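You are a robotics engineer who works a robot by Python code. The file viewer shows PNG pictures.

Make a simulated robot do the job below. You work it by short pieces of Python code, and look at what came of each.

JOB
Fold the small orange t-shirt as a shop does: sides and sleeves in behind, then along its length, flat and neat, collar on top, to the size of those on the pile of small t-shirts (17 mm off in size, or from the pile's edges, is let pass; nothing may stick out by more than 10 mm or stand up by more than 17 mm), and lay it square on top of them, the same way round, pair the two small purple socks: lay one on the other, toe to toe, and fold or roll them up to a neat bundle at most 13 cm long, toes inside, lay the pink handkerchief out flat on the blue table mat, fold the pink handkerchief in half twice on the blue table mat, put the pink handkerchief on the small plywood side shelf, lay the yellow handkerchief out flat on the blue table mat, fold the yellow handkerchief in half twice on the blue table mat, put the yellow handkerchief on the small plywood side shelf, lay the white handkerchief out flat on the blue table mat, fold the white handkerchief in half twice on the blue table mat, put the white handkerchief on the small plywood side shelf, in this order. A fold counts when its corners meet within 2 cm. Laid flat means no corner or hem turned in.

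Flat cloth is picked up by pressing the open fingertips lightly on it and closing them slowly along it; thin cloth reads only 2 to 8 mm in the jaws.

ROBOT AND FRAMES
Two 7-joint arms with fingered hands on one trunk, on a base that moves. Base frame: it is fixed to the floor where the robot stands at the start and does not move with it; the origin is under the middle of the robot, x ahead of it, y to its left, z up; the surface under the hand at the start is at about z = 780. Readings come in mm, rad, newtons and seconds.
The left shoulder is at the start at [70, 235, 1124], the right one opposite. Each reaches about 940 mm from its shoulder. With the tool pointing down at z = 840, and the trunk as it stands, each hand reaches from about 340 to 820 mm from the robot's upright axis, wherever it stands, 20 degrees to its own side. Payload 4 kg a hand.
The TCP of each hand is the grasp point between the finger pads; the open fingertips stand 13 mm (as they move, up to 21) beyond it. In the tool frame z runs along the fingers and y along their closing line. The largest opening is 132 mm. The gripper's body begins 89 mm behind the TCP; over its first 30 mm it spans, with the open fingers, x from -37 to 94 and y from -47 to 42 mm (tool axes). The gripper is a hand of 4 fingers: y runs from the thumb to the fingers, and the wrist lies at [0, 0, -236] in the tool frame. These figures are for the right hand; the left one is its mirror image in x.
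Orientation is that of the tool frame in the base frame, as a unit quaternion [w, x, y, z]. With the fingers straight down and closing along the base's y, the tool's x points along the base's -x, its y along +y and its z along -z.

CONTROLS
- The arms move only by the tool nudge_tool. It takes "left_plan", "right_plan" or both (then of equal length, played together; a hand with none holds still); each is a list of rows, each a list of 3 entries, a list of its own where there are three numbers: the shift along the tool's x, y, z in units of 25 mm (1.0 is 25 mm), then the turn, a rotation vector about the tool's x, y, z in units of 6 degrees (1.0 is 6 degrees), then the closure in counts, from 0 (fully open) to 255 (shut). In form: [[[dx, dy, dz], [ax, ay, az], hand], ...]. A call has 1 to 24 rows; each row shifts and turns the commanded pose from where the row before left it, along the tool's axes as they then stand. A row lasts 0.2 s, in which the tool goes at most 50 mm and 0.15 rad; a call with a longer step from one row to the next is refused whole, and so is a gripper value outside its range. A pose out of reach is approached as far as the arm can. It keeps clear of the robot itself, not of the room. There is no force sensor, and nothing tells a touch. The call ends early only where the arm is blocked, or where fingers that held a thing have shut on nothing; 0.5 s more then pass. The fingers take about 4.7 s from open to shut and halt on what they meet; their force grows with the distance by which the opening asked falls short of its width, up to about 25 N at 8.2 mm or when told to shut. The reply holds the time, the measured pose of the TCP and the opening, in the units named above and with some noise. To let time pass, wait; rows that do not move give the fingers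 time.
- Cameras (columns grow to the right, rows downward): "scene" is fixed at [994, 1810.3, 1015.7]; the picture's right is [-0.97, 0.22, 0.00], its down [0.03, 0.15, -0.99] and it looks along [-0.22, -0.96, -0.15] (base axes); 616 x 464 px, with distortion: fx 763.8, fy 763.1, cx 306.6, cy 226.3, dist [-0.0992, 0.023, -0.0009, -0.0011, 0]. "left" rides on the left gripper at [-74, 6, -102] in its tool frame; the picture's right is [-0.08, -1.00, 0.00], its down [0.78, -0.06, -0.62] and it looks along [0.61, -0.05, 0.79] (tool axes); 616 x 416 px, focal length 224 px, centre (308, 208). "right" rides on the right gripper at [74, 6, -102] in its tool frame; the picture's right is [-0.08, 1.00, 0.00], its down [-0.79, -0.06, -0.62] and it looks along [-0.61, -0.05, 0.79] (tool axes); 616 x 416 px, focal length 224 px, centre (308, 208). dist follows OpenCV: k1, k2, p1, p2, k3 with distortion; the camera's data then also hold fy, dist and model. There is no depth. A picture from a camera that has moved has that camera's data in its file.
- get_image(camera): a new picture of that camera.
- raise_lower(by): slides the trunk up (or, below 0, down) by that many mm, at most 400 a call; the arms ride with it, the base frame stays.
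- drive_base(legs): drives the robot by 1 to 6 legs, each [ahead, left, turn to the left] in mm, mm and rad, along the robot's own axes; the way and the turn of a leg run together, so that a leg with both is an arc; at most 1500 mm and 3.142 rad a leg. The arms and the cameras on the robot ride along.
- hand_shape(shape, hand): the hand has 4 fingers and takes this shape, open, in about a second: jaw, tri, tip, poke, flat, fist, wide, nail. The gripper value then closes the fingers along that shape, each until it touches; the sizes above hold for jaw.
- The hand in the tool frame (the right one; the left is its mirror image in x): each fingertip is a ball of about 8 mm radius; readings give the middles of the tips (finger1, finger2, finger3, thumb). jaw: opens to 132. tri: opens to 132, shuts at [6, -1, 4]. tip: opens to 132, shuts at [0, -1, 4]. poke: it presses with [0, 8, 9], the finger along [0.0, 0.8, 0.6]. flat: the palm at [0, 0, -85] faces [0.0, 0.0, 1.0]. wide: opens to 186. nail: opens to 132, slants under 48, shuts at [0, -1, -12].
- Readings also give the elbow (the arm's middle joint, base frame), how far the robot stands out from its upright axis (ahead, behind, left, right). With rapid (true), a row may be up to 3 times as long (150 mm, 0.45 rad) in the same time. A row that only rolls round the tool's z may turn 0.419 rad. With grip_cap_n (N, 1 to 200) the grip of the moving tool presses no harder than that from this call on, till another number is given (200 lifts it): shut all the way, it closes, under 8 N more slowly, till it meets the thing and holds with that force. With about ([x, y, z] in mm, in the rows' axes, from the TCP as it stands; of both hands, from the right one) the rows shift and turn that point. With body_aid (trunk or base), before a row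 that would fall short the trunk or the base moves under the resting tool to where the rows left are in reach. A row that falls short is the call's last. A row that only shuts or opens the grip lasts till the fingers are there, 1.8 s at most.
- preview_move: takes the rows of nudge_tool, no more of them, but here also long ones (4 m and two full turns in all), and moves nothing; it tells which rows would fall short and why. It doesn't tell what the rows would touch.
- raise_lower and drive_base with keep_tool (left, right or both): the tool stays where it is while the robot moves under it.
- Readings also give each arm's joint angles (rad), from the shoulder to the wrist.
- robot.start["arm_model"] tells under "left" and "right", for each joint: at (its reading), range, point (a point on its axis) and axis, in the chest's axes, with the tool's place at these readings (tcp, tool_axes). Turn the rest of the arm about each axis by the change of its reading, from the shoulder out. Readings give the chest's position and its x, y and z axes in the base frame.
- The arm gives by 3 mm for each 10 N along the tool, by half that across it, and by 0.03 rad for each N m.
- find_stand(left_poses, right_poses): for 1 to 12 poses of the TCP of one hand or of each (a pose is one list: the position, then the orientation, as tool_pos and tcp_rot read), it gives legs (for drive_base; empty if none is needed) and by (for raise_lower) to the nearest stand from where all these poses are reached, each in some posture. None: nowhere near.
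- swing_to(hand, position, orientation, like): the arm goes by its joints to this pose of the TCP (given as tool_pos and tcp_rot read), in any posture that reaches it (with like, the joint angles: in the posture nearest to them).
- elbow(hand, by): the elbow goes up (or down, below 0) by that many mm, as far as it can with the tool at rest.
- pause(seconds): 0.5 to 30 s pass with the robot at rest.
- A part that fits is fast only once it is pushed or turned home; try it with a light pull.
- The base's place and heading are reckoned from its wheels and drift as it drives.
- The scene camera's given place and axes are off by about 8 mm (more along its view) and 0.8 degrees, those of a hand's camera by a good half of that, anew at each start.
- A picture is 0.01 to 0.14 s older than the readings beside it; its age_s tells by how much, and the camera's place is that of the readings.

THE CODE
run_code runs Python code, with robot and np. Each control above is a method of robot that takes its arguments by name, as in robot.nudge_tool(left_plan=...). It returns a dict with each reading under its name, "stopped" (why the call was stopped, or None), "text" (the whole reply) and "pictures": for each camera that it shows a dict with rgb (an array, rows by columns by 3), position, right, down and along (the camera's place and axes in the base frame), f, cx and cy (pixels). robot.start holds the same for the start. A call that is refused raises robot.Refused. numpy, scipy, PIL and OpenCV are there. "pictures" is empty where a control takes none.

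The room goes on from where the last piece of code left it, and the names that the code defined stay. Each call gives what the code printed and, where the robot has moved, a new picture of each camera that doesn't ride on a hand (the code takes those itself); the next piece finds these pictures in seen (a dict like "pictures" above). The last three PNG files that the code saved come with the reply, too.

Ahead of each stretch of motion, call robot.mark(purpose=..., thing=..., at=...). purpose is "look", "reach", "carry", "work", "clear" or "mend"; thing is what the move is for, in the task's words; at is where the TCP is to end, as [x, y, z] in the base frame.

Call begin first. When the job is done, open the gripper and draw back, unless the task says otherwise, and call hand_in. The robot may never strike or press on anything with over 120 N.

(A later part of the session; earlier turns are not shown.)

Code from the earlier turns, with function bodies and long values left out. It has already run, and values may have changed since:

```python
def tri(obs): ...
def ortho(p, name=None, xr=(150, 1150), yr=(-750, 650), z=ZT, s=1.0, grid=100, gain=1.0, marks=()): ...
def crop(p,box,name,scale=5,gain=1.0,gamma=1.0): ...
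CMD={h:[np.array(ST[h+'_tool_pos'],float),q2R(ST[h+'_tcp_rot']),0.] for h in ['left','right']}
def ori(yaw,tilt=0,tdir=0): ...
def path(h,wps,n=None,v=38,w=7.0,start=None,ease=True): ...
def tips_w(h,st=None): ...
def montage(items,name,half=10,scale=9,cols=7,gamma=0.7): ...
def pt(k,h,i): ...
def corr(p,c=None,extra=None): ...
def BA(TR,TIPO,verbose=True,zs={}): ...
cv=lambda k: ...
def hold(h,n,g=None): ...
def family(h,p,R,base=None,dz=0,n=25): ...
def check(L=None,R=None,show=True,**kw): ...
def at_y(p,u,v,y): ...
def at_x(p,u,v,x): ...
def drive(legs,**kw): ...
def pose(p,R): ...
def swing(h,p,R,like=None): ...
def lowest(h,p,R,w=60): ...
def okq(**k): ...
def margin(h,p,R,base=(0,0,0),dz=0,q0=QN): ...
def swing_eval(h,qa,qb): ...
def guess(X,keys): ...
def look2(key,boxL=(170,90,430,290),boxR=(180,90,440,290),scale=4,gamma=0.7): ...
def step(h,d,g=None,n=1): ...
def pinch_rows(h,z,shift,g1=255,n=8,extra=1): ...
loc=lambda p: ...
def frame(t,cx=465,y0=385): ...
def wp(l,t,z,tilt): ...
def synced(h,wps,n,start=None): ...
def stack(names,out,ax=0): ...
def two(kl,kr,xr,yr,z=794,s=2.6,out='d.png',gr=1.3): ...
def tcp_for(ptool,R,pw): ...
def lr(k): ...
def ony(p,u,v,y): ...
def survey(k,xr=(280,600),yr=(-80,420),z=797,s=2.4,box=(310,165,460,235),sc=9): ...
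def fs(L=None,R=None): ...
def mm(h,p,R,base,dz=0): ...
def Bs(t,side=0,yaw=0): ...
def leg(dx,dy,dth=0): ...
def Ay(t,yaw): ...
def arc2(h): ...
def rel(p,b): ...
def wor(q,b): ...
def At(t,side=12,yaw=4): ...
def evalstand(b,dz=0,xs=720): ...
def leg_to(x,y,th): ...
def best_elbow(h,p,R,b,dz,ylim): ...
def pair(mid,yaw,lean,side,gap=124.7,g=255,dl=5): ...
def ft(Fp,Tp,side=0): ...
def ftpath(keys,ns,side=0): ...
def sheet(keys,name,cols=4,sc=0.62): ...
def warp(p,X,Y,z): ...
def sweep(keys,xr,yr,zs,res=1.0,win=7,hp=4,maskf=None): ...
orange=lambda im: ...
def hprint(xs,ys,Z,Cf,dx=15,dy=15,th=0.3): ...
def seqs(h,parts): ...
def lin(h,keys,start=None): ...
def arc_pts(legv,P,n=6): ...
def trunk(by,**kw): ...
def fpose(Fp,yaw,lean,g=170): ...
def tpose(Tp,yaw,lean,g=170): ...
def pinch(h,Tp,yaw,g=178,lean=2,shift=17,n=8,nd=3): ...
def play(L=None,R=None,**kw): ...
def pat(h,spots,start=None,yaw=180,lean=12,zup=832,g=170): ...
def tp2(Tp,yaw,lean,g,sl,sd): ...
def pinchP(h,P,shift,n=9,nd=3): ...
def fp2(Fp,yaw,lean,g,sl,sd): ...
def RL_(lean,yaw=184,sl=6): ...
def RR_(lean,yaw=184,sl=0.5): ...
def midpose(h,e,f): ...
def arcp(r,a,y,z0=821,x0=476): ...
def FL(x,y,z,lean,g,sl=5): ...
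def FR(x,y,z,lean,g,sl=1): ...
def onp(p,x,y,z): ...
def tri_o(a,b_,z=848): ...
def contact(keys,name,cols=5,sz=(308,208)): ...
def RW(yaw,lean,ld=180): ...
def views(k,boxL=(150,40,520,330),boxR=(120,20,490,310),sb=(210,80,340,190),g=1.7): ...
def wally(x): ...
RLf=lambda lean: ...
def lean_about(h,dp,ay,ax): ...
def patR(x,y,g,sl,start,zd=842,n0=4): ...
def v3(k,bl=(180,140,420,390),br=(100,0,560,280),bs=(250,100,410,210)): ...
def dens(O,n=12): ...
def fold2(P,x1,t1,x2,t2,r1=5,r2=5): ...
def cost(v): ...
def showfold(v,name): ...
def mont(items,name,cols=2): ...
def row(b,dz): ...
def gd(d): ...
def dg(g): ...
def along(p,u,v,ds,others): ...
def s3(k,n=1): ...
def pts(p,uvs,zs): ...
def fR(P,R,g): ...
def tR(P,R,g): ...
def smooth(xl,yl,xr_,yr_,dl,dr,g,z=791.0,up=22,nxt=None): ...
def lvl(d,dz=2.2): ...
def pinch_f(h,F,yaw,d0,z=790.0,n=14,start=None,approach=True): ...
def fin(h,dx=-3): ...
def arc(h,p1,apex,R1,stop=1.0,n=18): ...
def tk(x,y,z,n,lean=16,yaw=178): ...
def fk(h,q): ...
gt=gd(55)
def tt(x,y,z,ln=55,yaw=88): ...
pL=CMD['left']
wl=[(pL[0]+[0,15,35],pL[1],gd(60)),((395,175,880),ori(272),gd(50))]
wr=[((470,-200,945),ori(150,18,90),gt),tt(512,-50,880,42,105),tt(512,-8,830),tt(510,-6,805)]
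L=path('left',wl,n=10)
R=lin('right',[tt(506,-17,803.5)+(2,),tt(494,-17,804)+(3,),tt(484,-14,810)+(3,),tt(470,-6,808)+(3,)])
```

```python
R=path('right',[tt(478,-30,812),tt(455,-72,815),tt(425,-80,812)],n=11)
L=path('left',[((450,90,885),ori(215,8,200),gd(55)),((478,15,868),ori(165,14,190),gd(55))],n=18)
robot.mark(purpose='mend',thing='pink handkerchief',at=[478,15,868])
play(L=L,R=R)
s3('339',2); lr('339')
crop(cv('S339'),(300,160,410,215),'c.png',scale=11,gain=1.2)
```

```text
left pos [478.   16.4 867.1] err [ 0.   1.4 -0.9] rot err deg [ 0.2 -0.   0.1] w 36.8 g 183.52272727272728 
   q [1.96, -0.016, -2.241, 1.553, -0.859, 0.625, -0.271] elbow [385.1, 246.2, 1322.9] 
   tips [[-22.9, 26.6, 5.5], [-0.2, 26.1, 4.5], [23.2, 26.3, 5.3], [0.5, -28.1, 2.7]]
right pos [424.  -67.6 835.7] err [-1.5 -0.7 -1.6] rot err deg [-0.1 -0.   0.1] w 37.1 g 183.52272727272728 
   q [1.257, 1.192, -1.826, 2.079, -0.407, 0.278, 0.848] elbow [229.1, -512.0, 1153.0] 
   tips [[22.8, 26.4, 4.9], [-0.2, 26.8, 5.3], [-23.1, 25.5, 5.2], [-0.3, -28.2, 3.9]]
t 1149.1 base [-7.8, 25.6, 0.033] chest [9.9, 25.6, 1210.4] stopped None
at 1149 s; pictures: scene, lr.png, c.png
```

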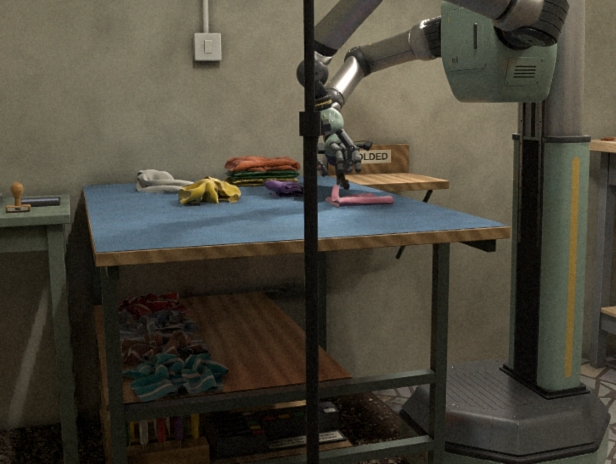

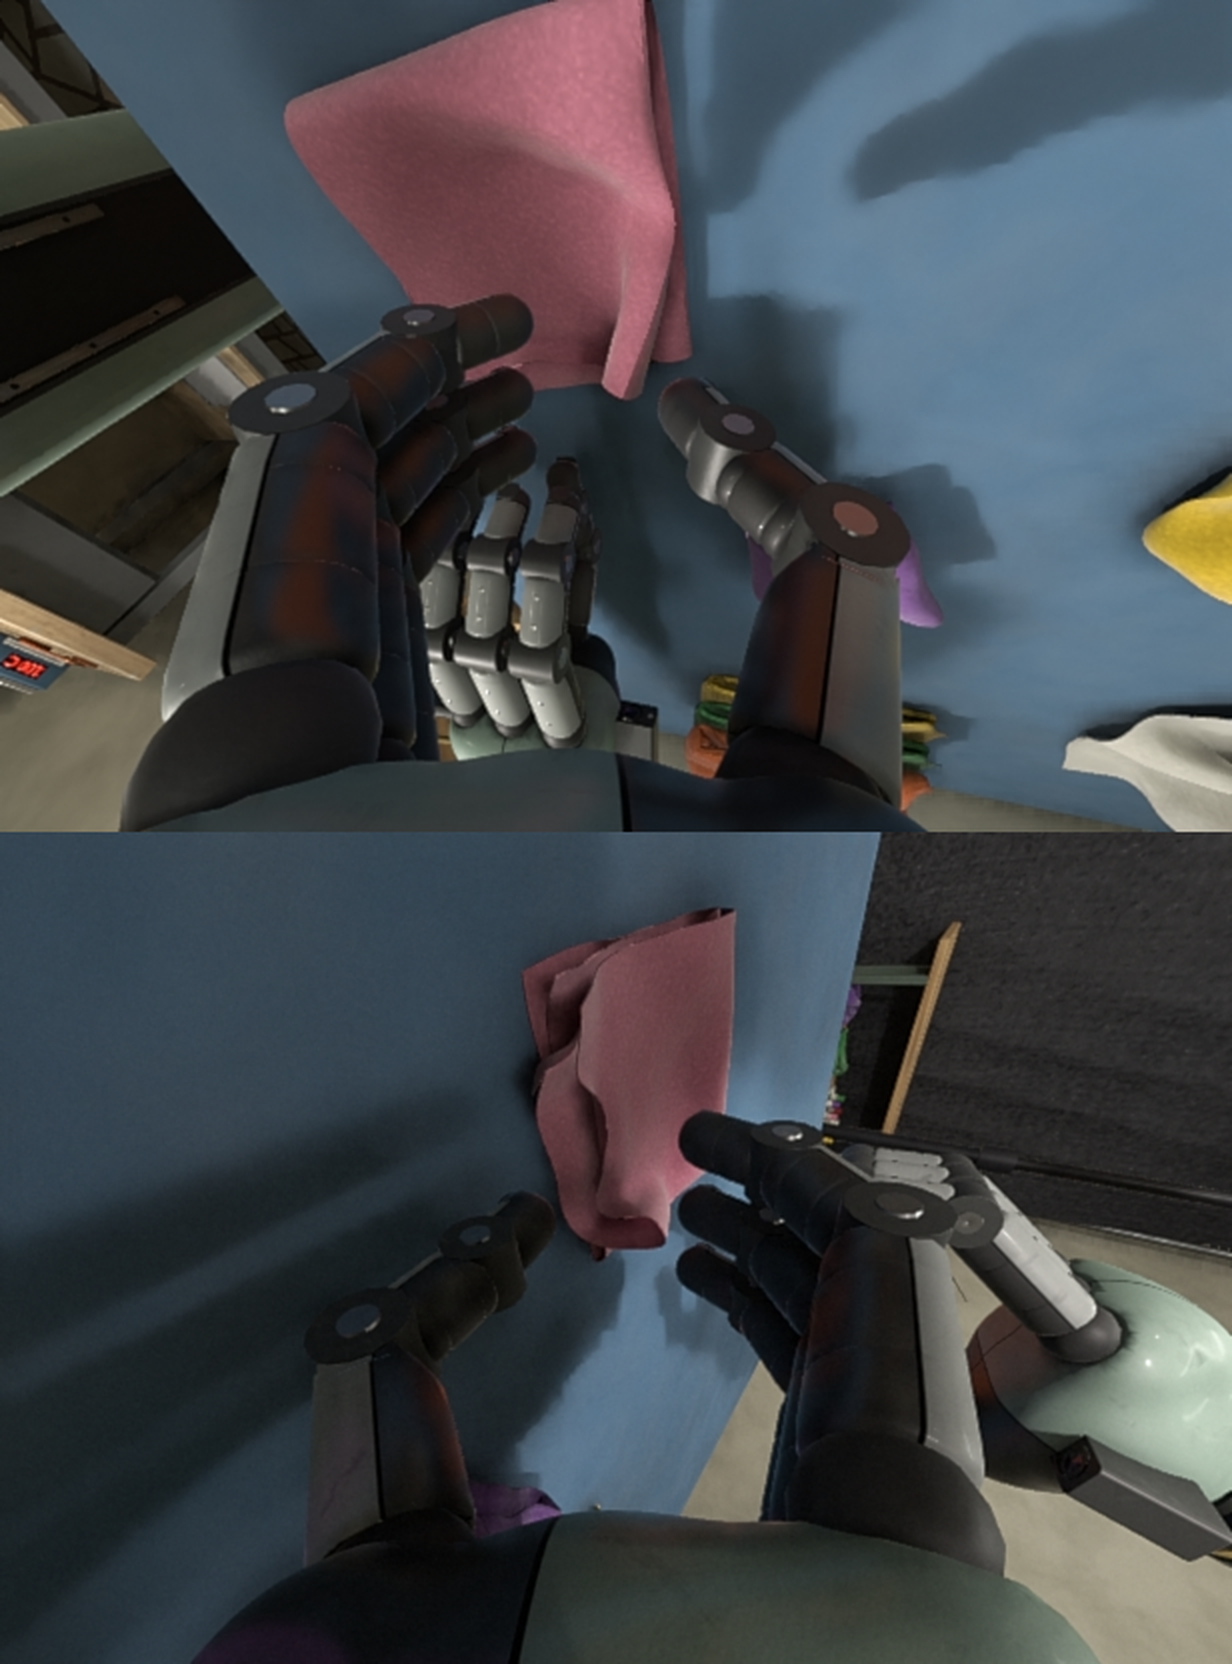

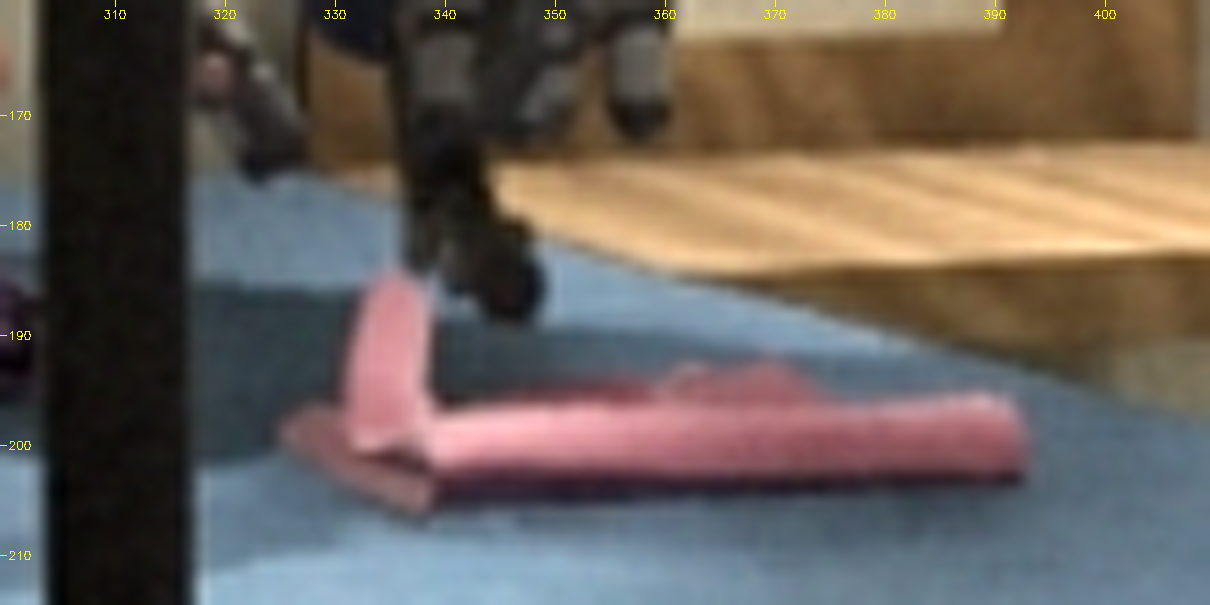

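```python
print(tri([(cv('L339'),312,198),(cv('R339'),333,206),(cv('S339'),336.5,185.5)]))
RLp=ori(172,4,172)
k1=(np.array([471,-6,816.]),RLp,gd(48)); k2=(np.array([471,-6,811.]),RLp,gd(44)); k3=(np.array([471,-6,811.]),RLp,255)
L=lin('left',[CMD['left']+(1,) if isinstance(CMD['left'],tuple) else tuple(CMD['left'])+(1,),k1+(6,),k2+(1,),k3+(6,),k3+(3,)])
R=lin('right',[tt(418,-112,812)+(4,)])
robot.mark(purpose='mend',thing='pink handkerchief',at=[471,-6,811])
play(L=L,R=R)
s3('340',2); lr('340')
```

```text
(array([469.9, -16.2, 820.9]), [array([0.6, 0.5]), array([-0.9, -2.9]), array([-0.7, -0.5])])
left pos [470.5  -5.1 810.3] err [-0.5  0.9 -0.7] rot err deg [-0.2  0.2  0.2] w 4.9 g 255.0 
   q [1.854, -0.091, -2.217, 1.59, -0.895, 0.332, -0.063] elbow [392.1, 220.1, 1287.1] 
   tips [[-22.7, 7.0, 2.8], [-0.3, 10.8, 5.4], [22.8, 7.0, 3.6], [-0.5, -6.7, 1.0]]
right pos [417.  -99.8 835.7] err [-1.5 -0.9 -1.6] rot err deg [-0.2 -0.   0.1] w 37.1 g 183.52272727272728 
   q [1.255, 1.272, -1.826, 2.077, -0.431, 0.342, 0.798] elbow [204.9, -525.1, 1161.0] 
   tips [[22.8, 26.4, 4.9], [-0.2, 26.8, 5.3], [-23.1, 25.5, 5.2], [-0.3, -28.2, 3.9]]
t 1154.8 base [-7.8, 25.6, 0.033] chest [9.6, 25.3, 1210.5] stopped None
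at 1155 s; pictures: scene, lr.png
```

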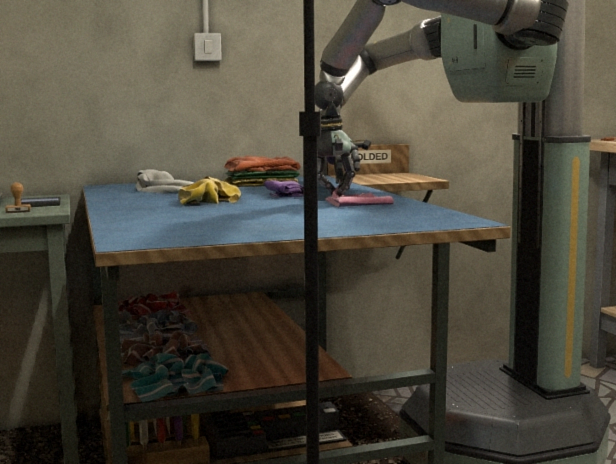

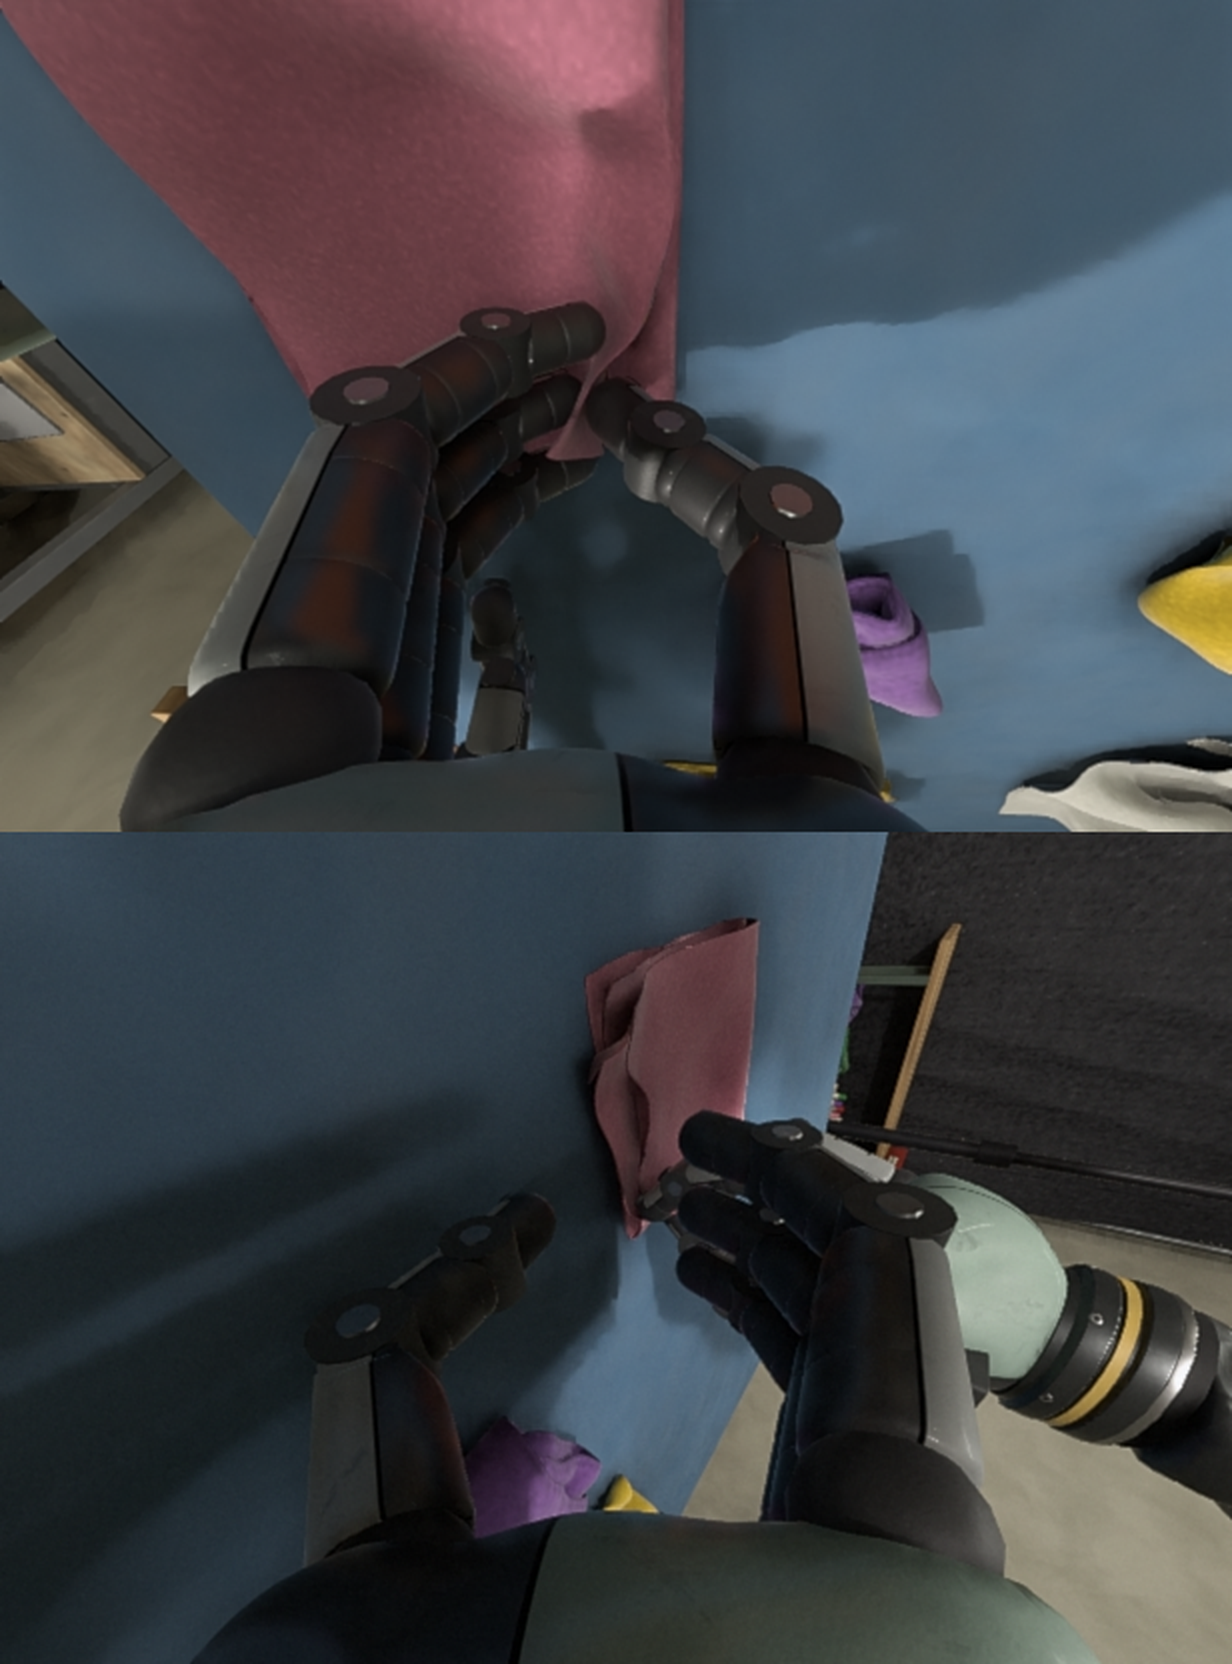

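```python
wl=[((474,2,845),ori(174,12,235),255),((477,25,875),ori(177,26,255),255),((479,56,893),ori(180,40,260),255)]
robot.mark(purpose='mend',thing='pink handkerchief',at=[479,56,893])
play(L=path('left',wl,n=14))
s3('341',2); lr('341')
crop(cv('S341'),(300,140,410,215),'c.png',scale=10,gain=1.2)
```

```text
left pos [478.3  57.7 892. ] err [-0.7  1.7 -1. ] rot err deg [-0.1  0.2 -0.1] w 0.7 g 255 
   q [1.806, 0.66, -2.128, 1.897, -0.499, 0.394, -0.267] elbow [334.9, 466.0, 1261.2] 
   tips [[-23.4, 3.7, 3.0], [0.4, 12.3, 6.7], [23.3, 4.7, 3.0], [-0.5, -4.7, 2.2]]
t 1158.2 base [-7.8, 25.6, 0.033] chest [9.5, 26.4, 1210.5] stopped None
at 1158 s; pictures: scene, lr.png, c.png
```

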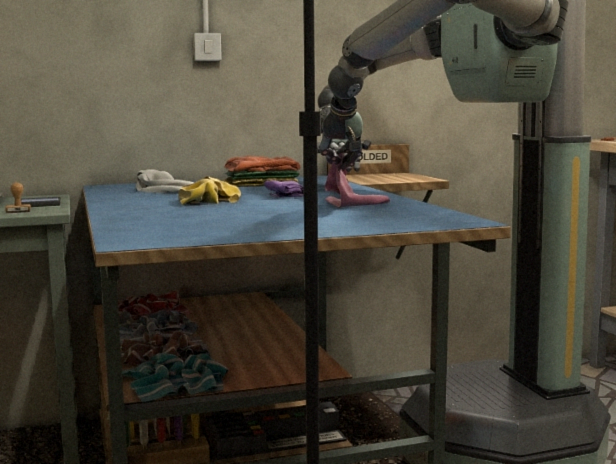

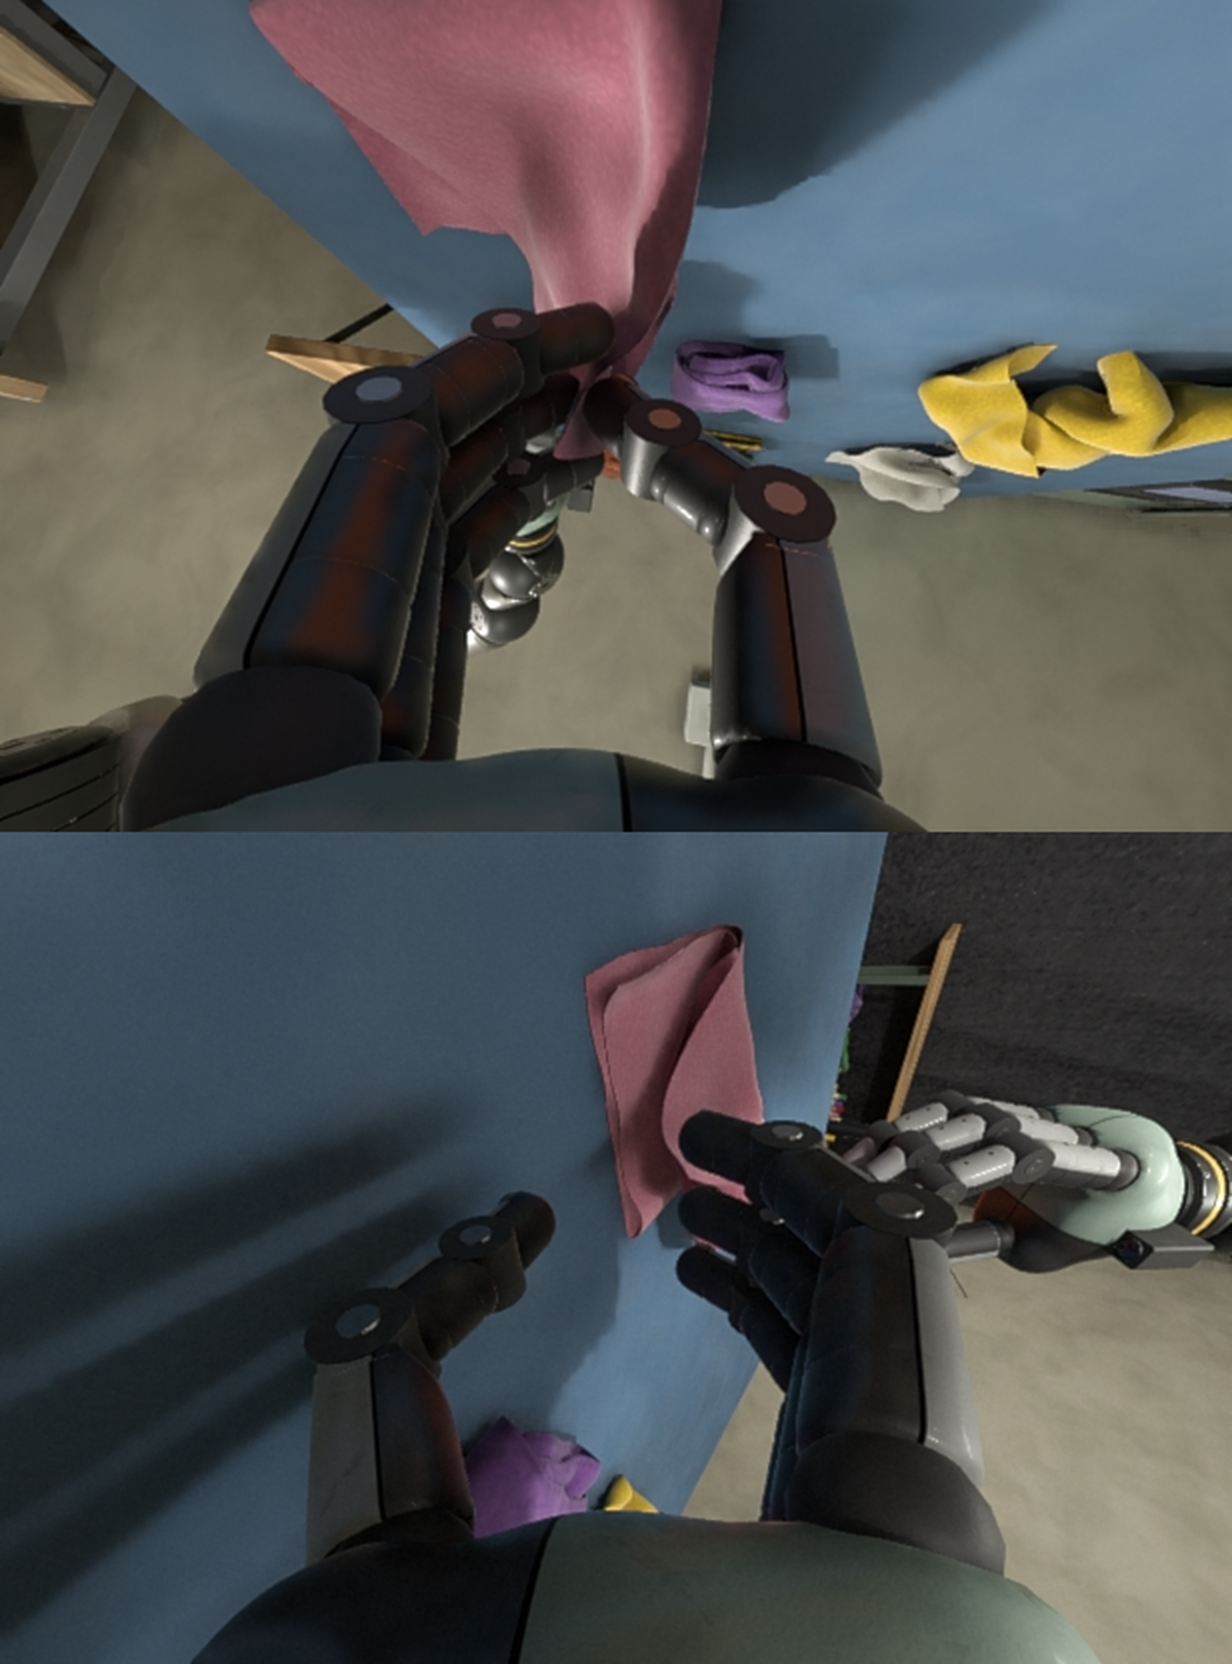

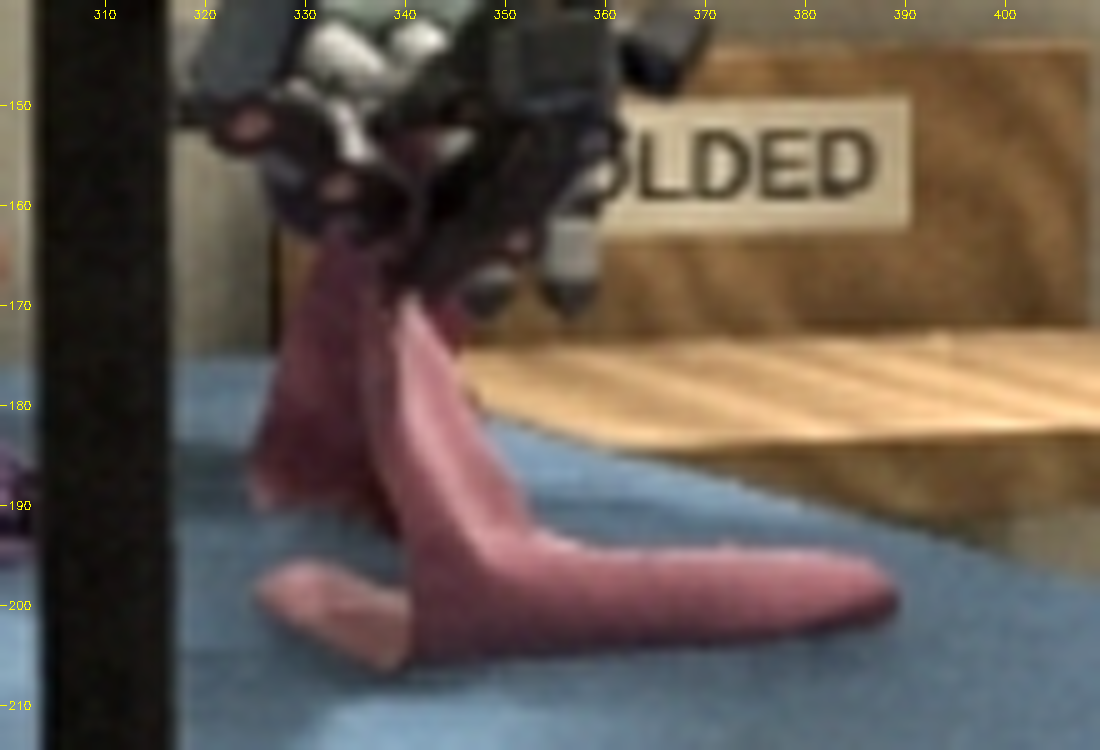

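```python
s3('342',4)
crop(cv('R342'),(280,35,420,225),'a.png',scale=6,gain=1.7)
crop(cv('L342'),(110,0,380,240),'b.png',scale=4,gain=1.4)
```

```text
at 1158 s; pictures: a.png, b.png
```

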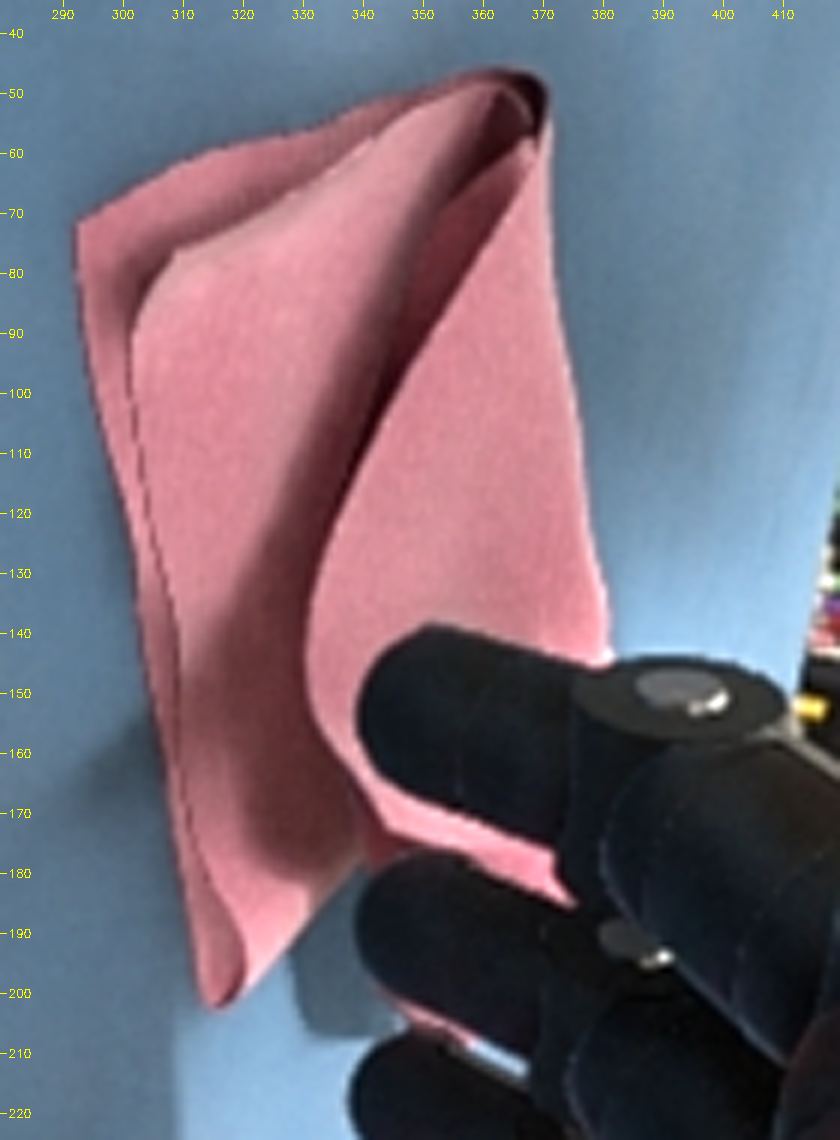

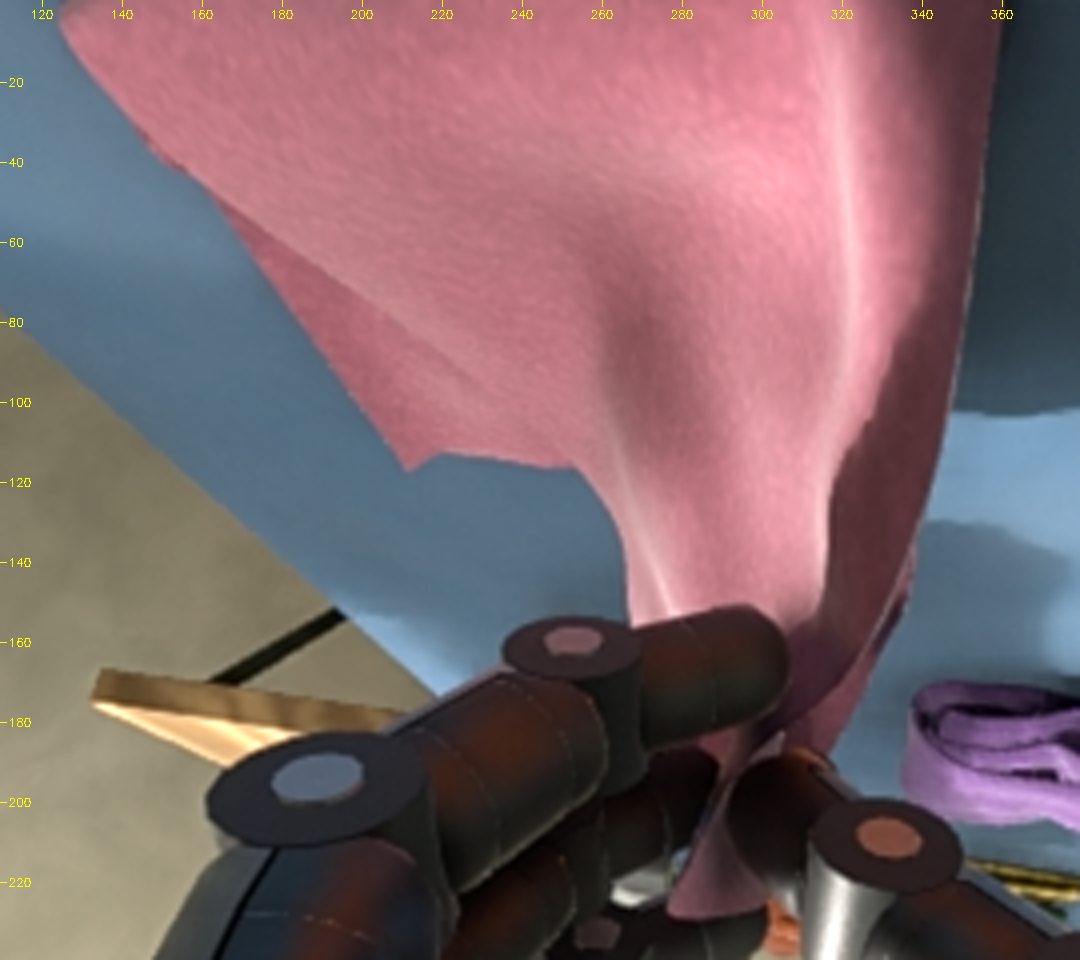

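```python
k=tpose((462,-100,810),88,58,gd(85))
robot.mark(purpose='mend',thing='pink handkerchief',at=[float(x) for x in k[0]])
play(R=lin('right',[k+(7,)]))
s3('343',4)
crop(cv('R343'),(250,0,470,230),'a.png',scale=5,gain=1.7)
crop(cv('S343'),(315,150,365,212),'c.png',scale=16,gain=1.6)
```

```text
right pos [460.4 -80.2 847.2] err [-2.3  0.1 -1.4] rot err deg [-0.2 -0.1 -0. ] w 65.5 g 125.56818181818181 
   q [1.253, 1.178, -1.775, 1.965, -0.41, 0.41, 0.843] elbow [233.0, -509.8, 1153.0] 
   tips [[22.3, 40.8, 4.8], [0.7, 41.2, 5.6], [-23.3, 41.5, 4.7], [0.0, -41.1, 3.3]]
t 1160.0 base [-7.7, 25.6, 0.033] chest [9.7, 26.6, 1210.5] stopped None
at 1160 s; pictures: scene, a.png, c.png
```

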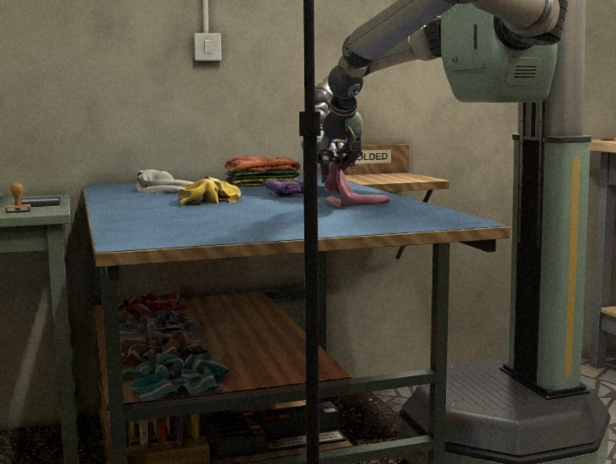

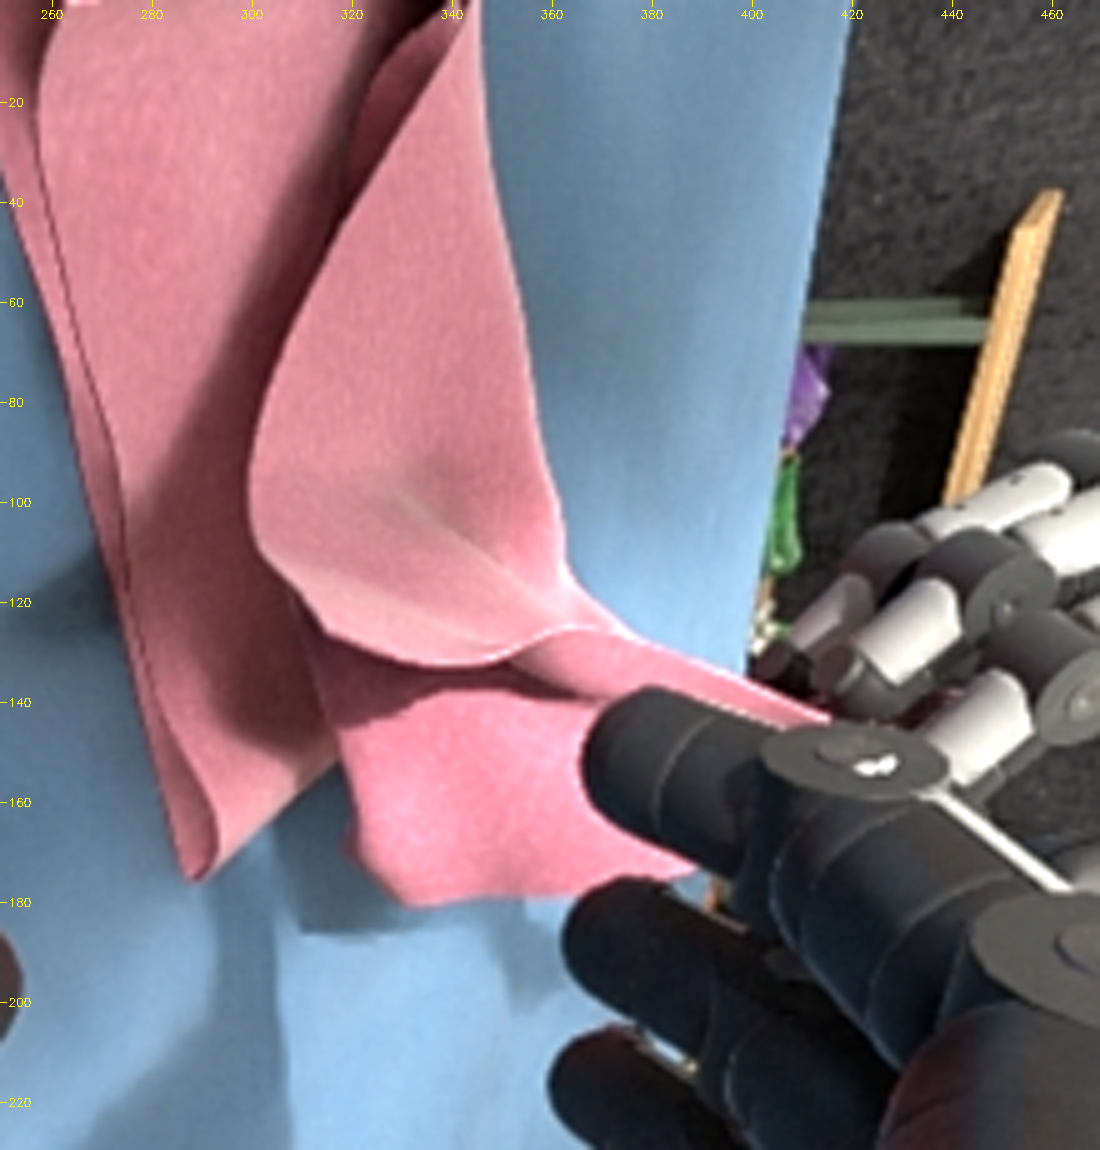

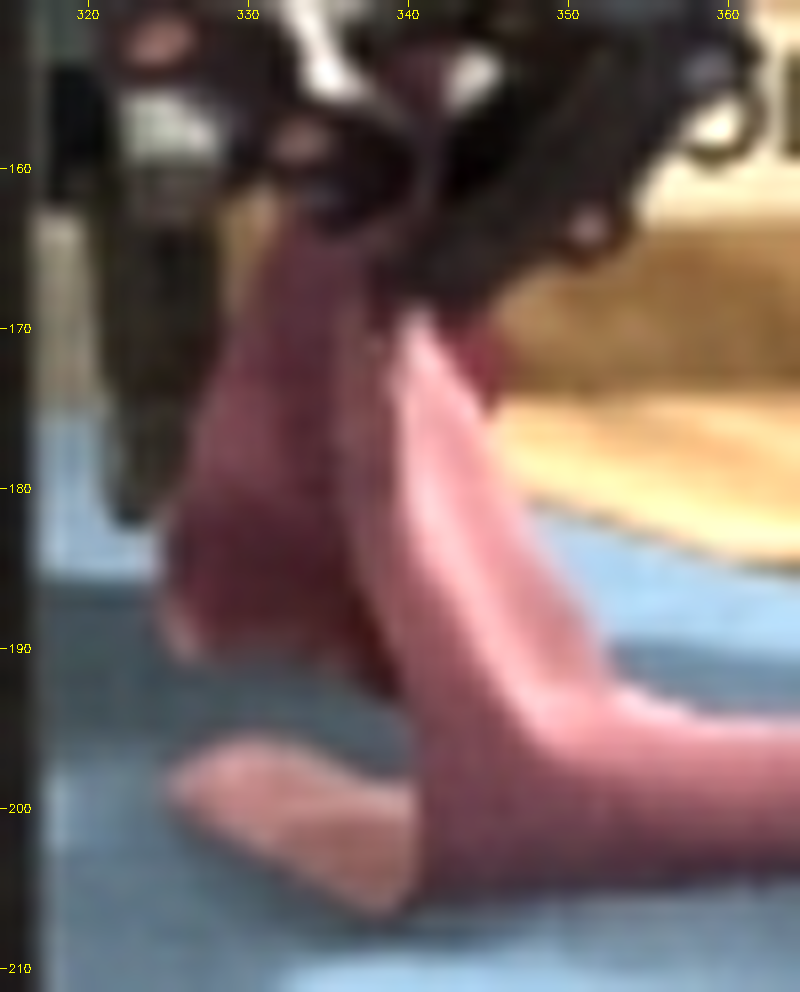

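```python
wl=[((480,110,905),ori(150,28,265),255),((481,165,885),ori(110,12,270),255),((480,205,850),ori(72),255)]
pre=fpose((455,-1,815),184,-2,gd(54))
wr=[((470,-85,880),ori(115,38,92),gd(60)),((478,-35,860),ori(165,10,92),gd(54)),pre]
L=path('left',wl,n=20); R=[tuple(CMD['right'])]*4+path('right',wr,n=21)
robot.mark(purpose='mend',thing='pink handkerchief',at=[float(x) for x in pre[0]])
play(L=L,R=R)
s3('344',2); lr('344')
crop(cv('S344'),(300,150,430,220),'c.png',scale=9,gain=1.2)
ortho(cv('R344'),'a.png',xr=(330,540),yr=(-70,240),z=788,s=3,grid=25,gain=1.5)
```

```text
left pos [479.4 206.8 849.6] err [-0.6  1.8 -0.4] rot err deg [-0.1  0.   0.2] w 0.7 g 255 
   q [1.946, 0.522, -2.217, 1.962, -1.035, 0.124, -2.117] elbow [349.3, 426.1, 1305.9] 
   tips [[-23.4, 3.7, 3.0], [0.4, 12.3, 6.7], [23.3, 4.7, 3.0], [0.5, -4.9, 1.3]]
right pos [480.1   1.  817.3] err [-1.3  0.2 -1.8] rot err deg [-0.1  0.1 -0.4] w 37.1 g 185.45454545454547 
   q [1.74, 0.241, -2.03, 1.754, -1.134, 0.11, -0.108] elbow [415.0, -250.0, 1253.0] 
   tips [[22.7, 26.1, 4.8], [0.5, 26.0, 5.2], [-22.3, 26.2, 4.4], [-0.6, -27.0, 3.2]]
t 1167.1 base [-7.8, 25.6, 0.033] chest [10.4, 28.5, 1209.9] stopped None
at 1167 s; pictures: scene, lr.png, c.png, a.png
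```

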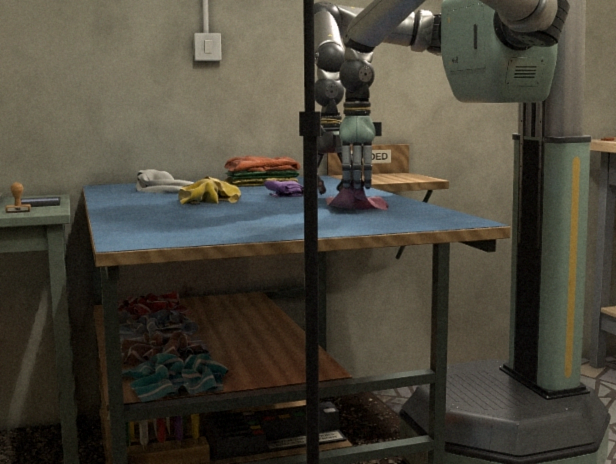

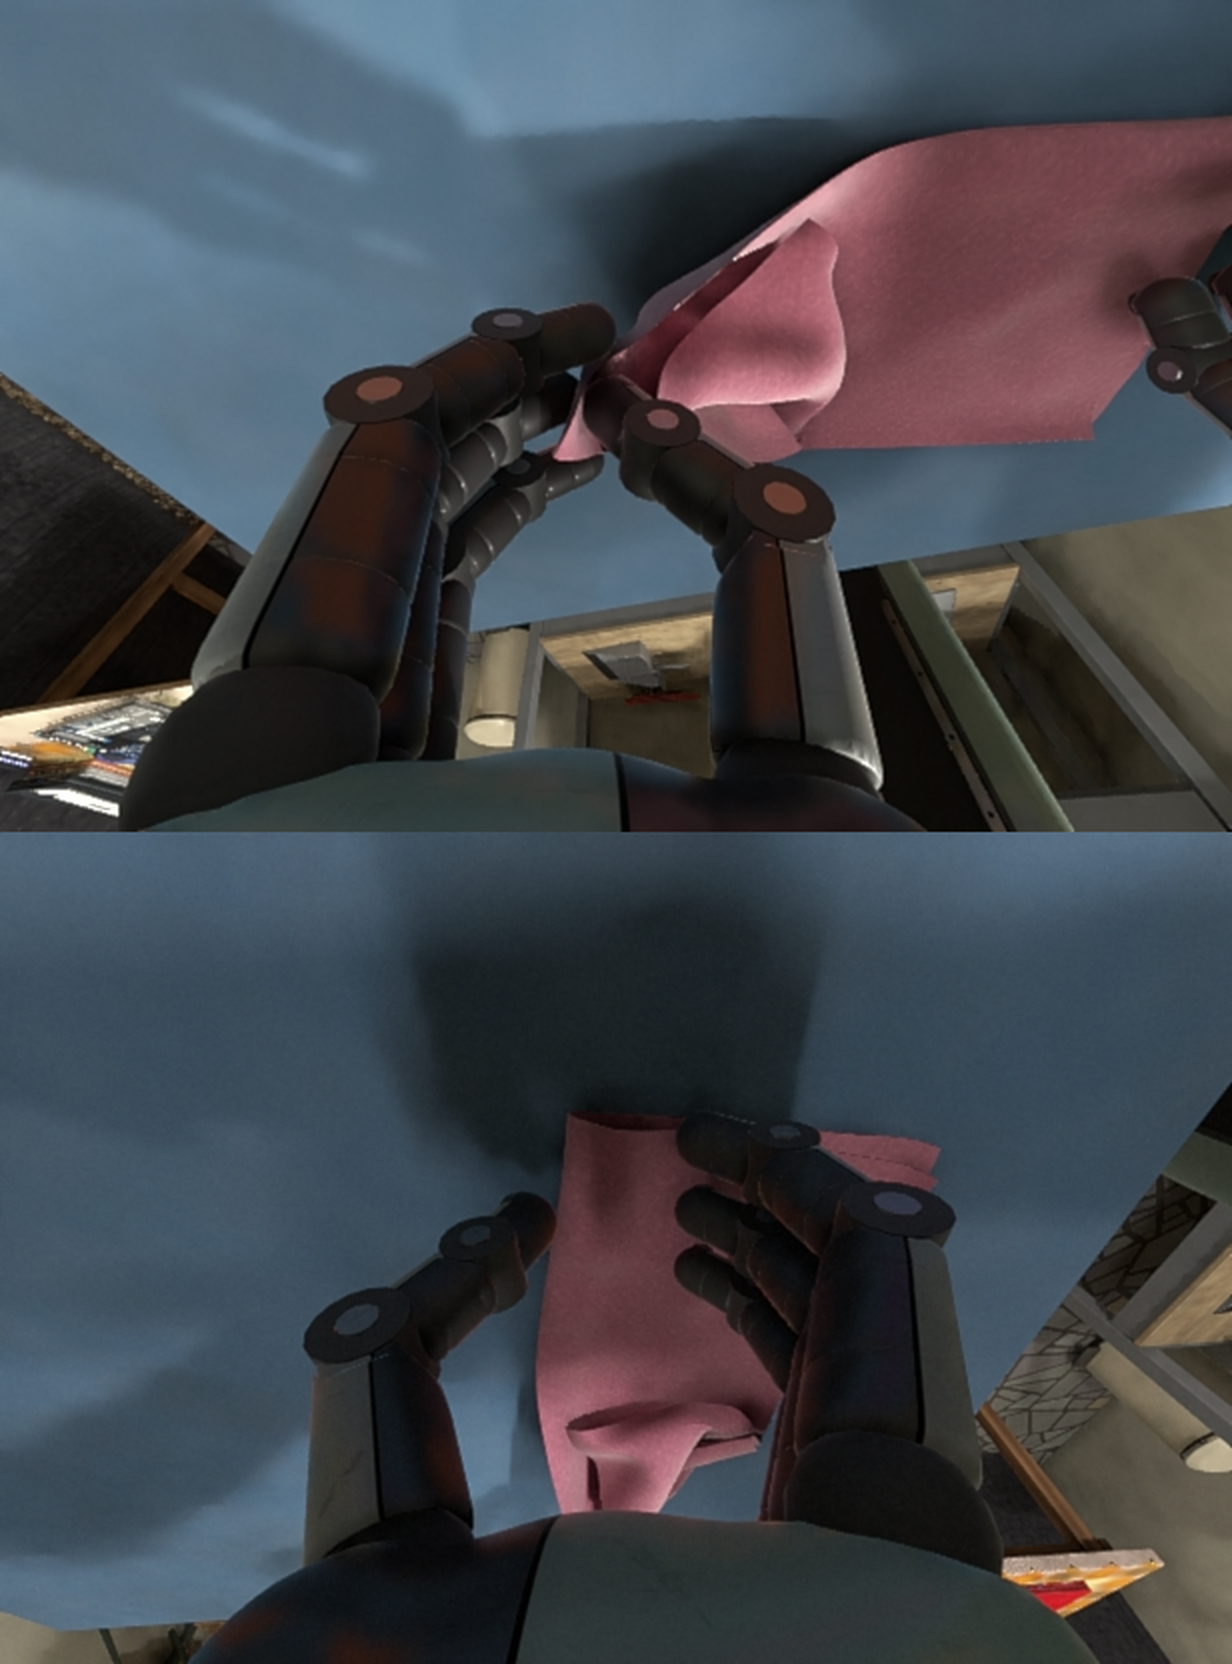

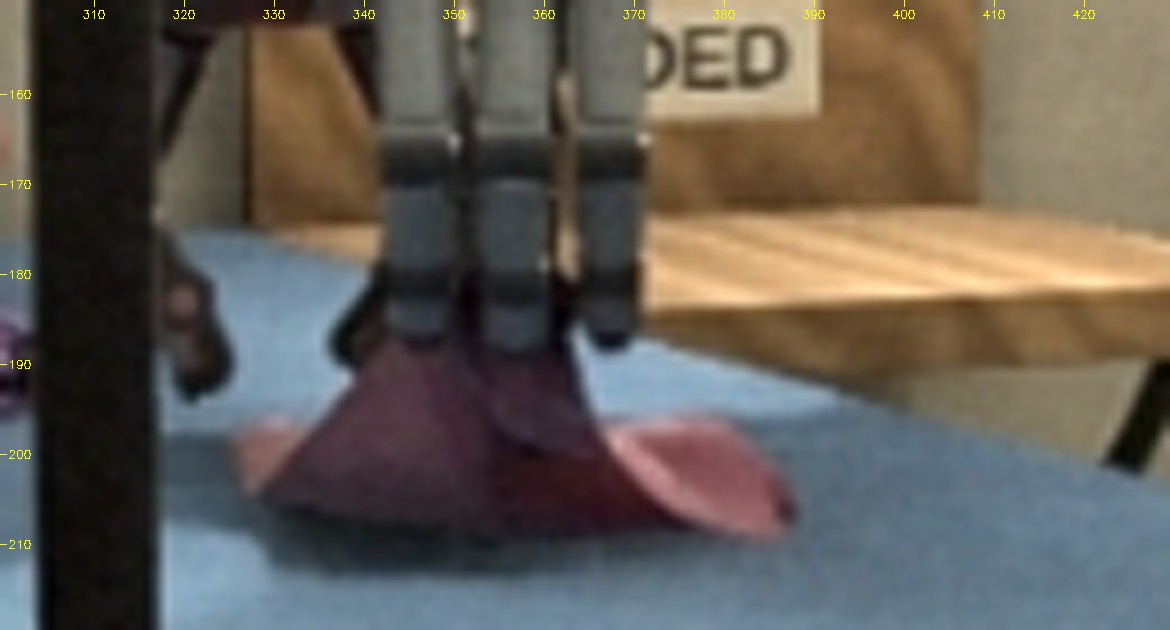

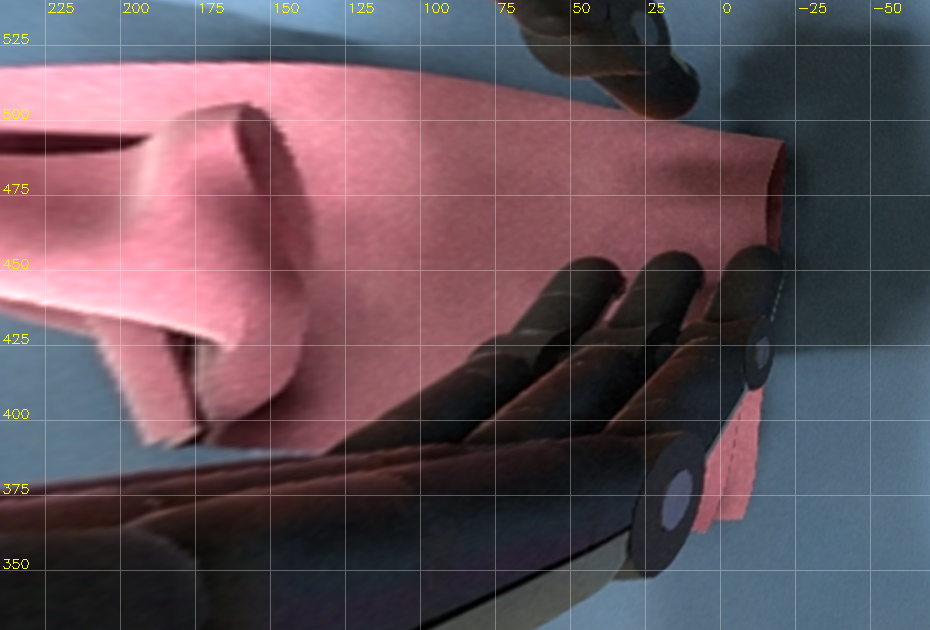

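```python
R=pinch_f('right',(458,6),172,52,z=791.5,n=11)
robot.mark(purpose='mend',thing='pink handkerchief',at=[float(x) for x in R[-1][0]])
play(R=R)
s3('345',2)
crop(cv('R345'),(200,80,420,290),'a.png',scale=4,gain=1.8)
```

```text
right pos [466.9   4.9 796. ] err [0.3 0.1 0.2] rot err deg [ 0.2 -0.5 -0.1] w 5.9 g 255.0 
   q [1.667, 0.253, -2.004, 1.737, -1.141, 0.087, 0.075] elbow [416.1, -253.1, 1229.0] 
   tips [[22.5, 5.8, 2.4], [-0.3, 10.0, 4.2], [-23.4, 6.1, 3.4], [0.2, -6.3, 0.8]]
t 1171.1 base [-7.7, 25.6, 0.033] chest [10.3, 28.4, 1209.9] stopped None
at 1171 s; pictures: scene, a.png
```

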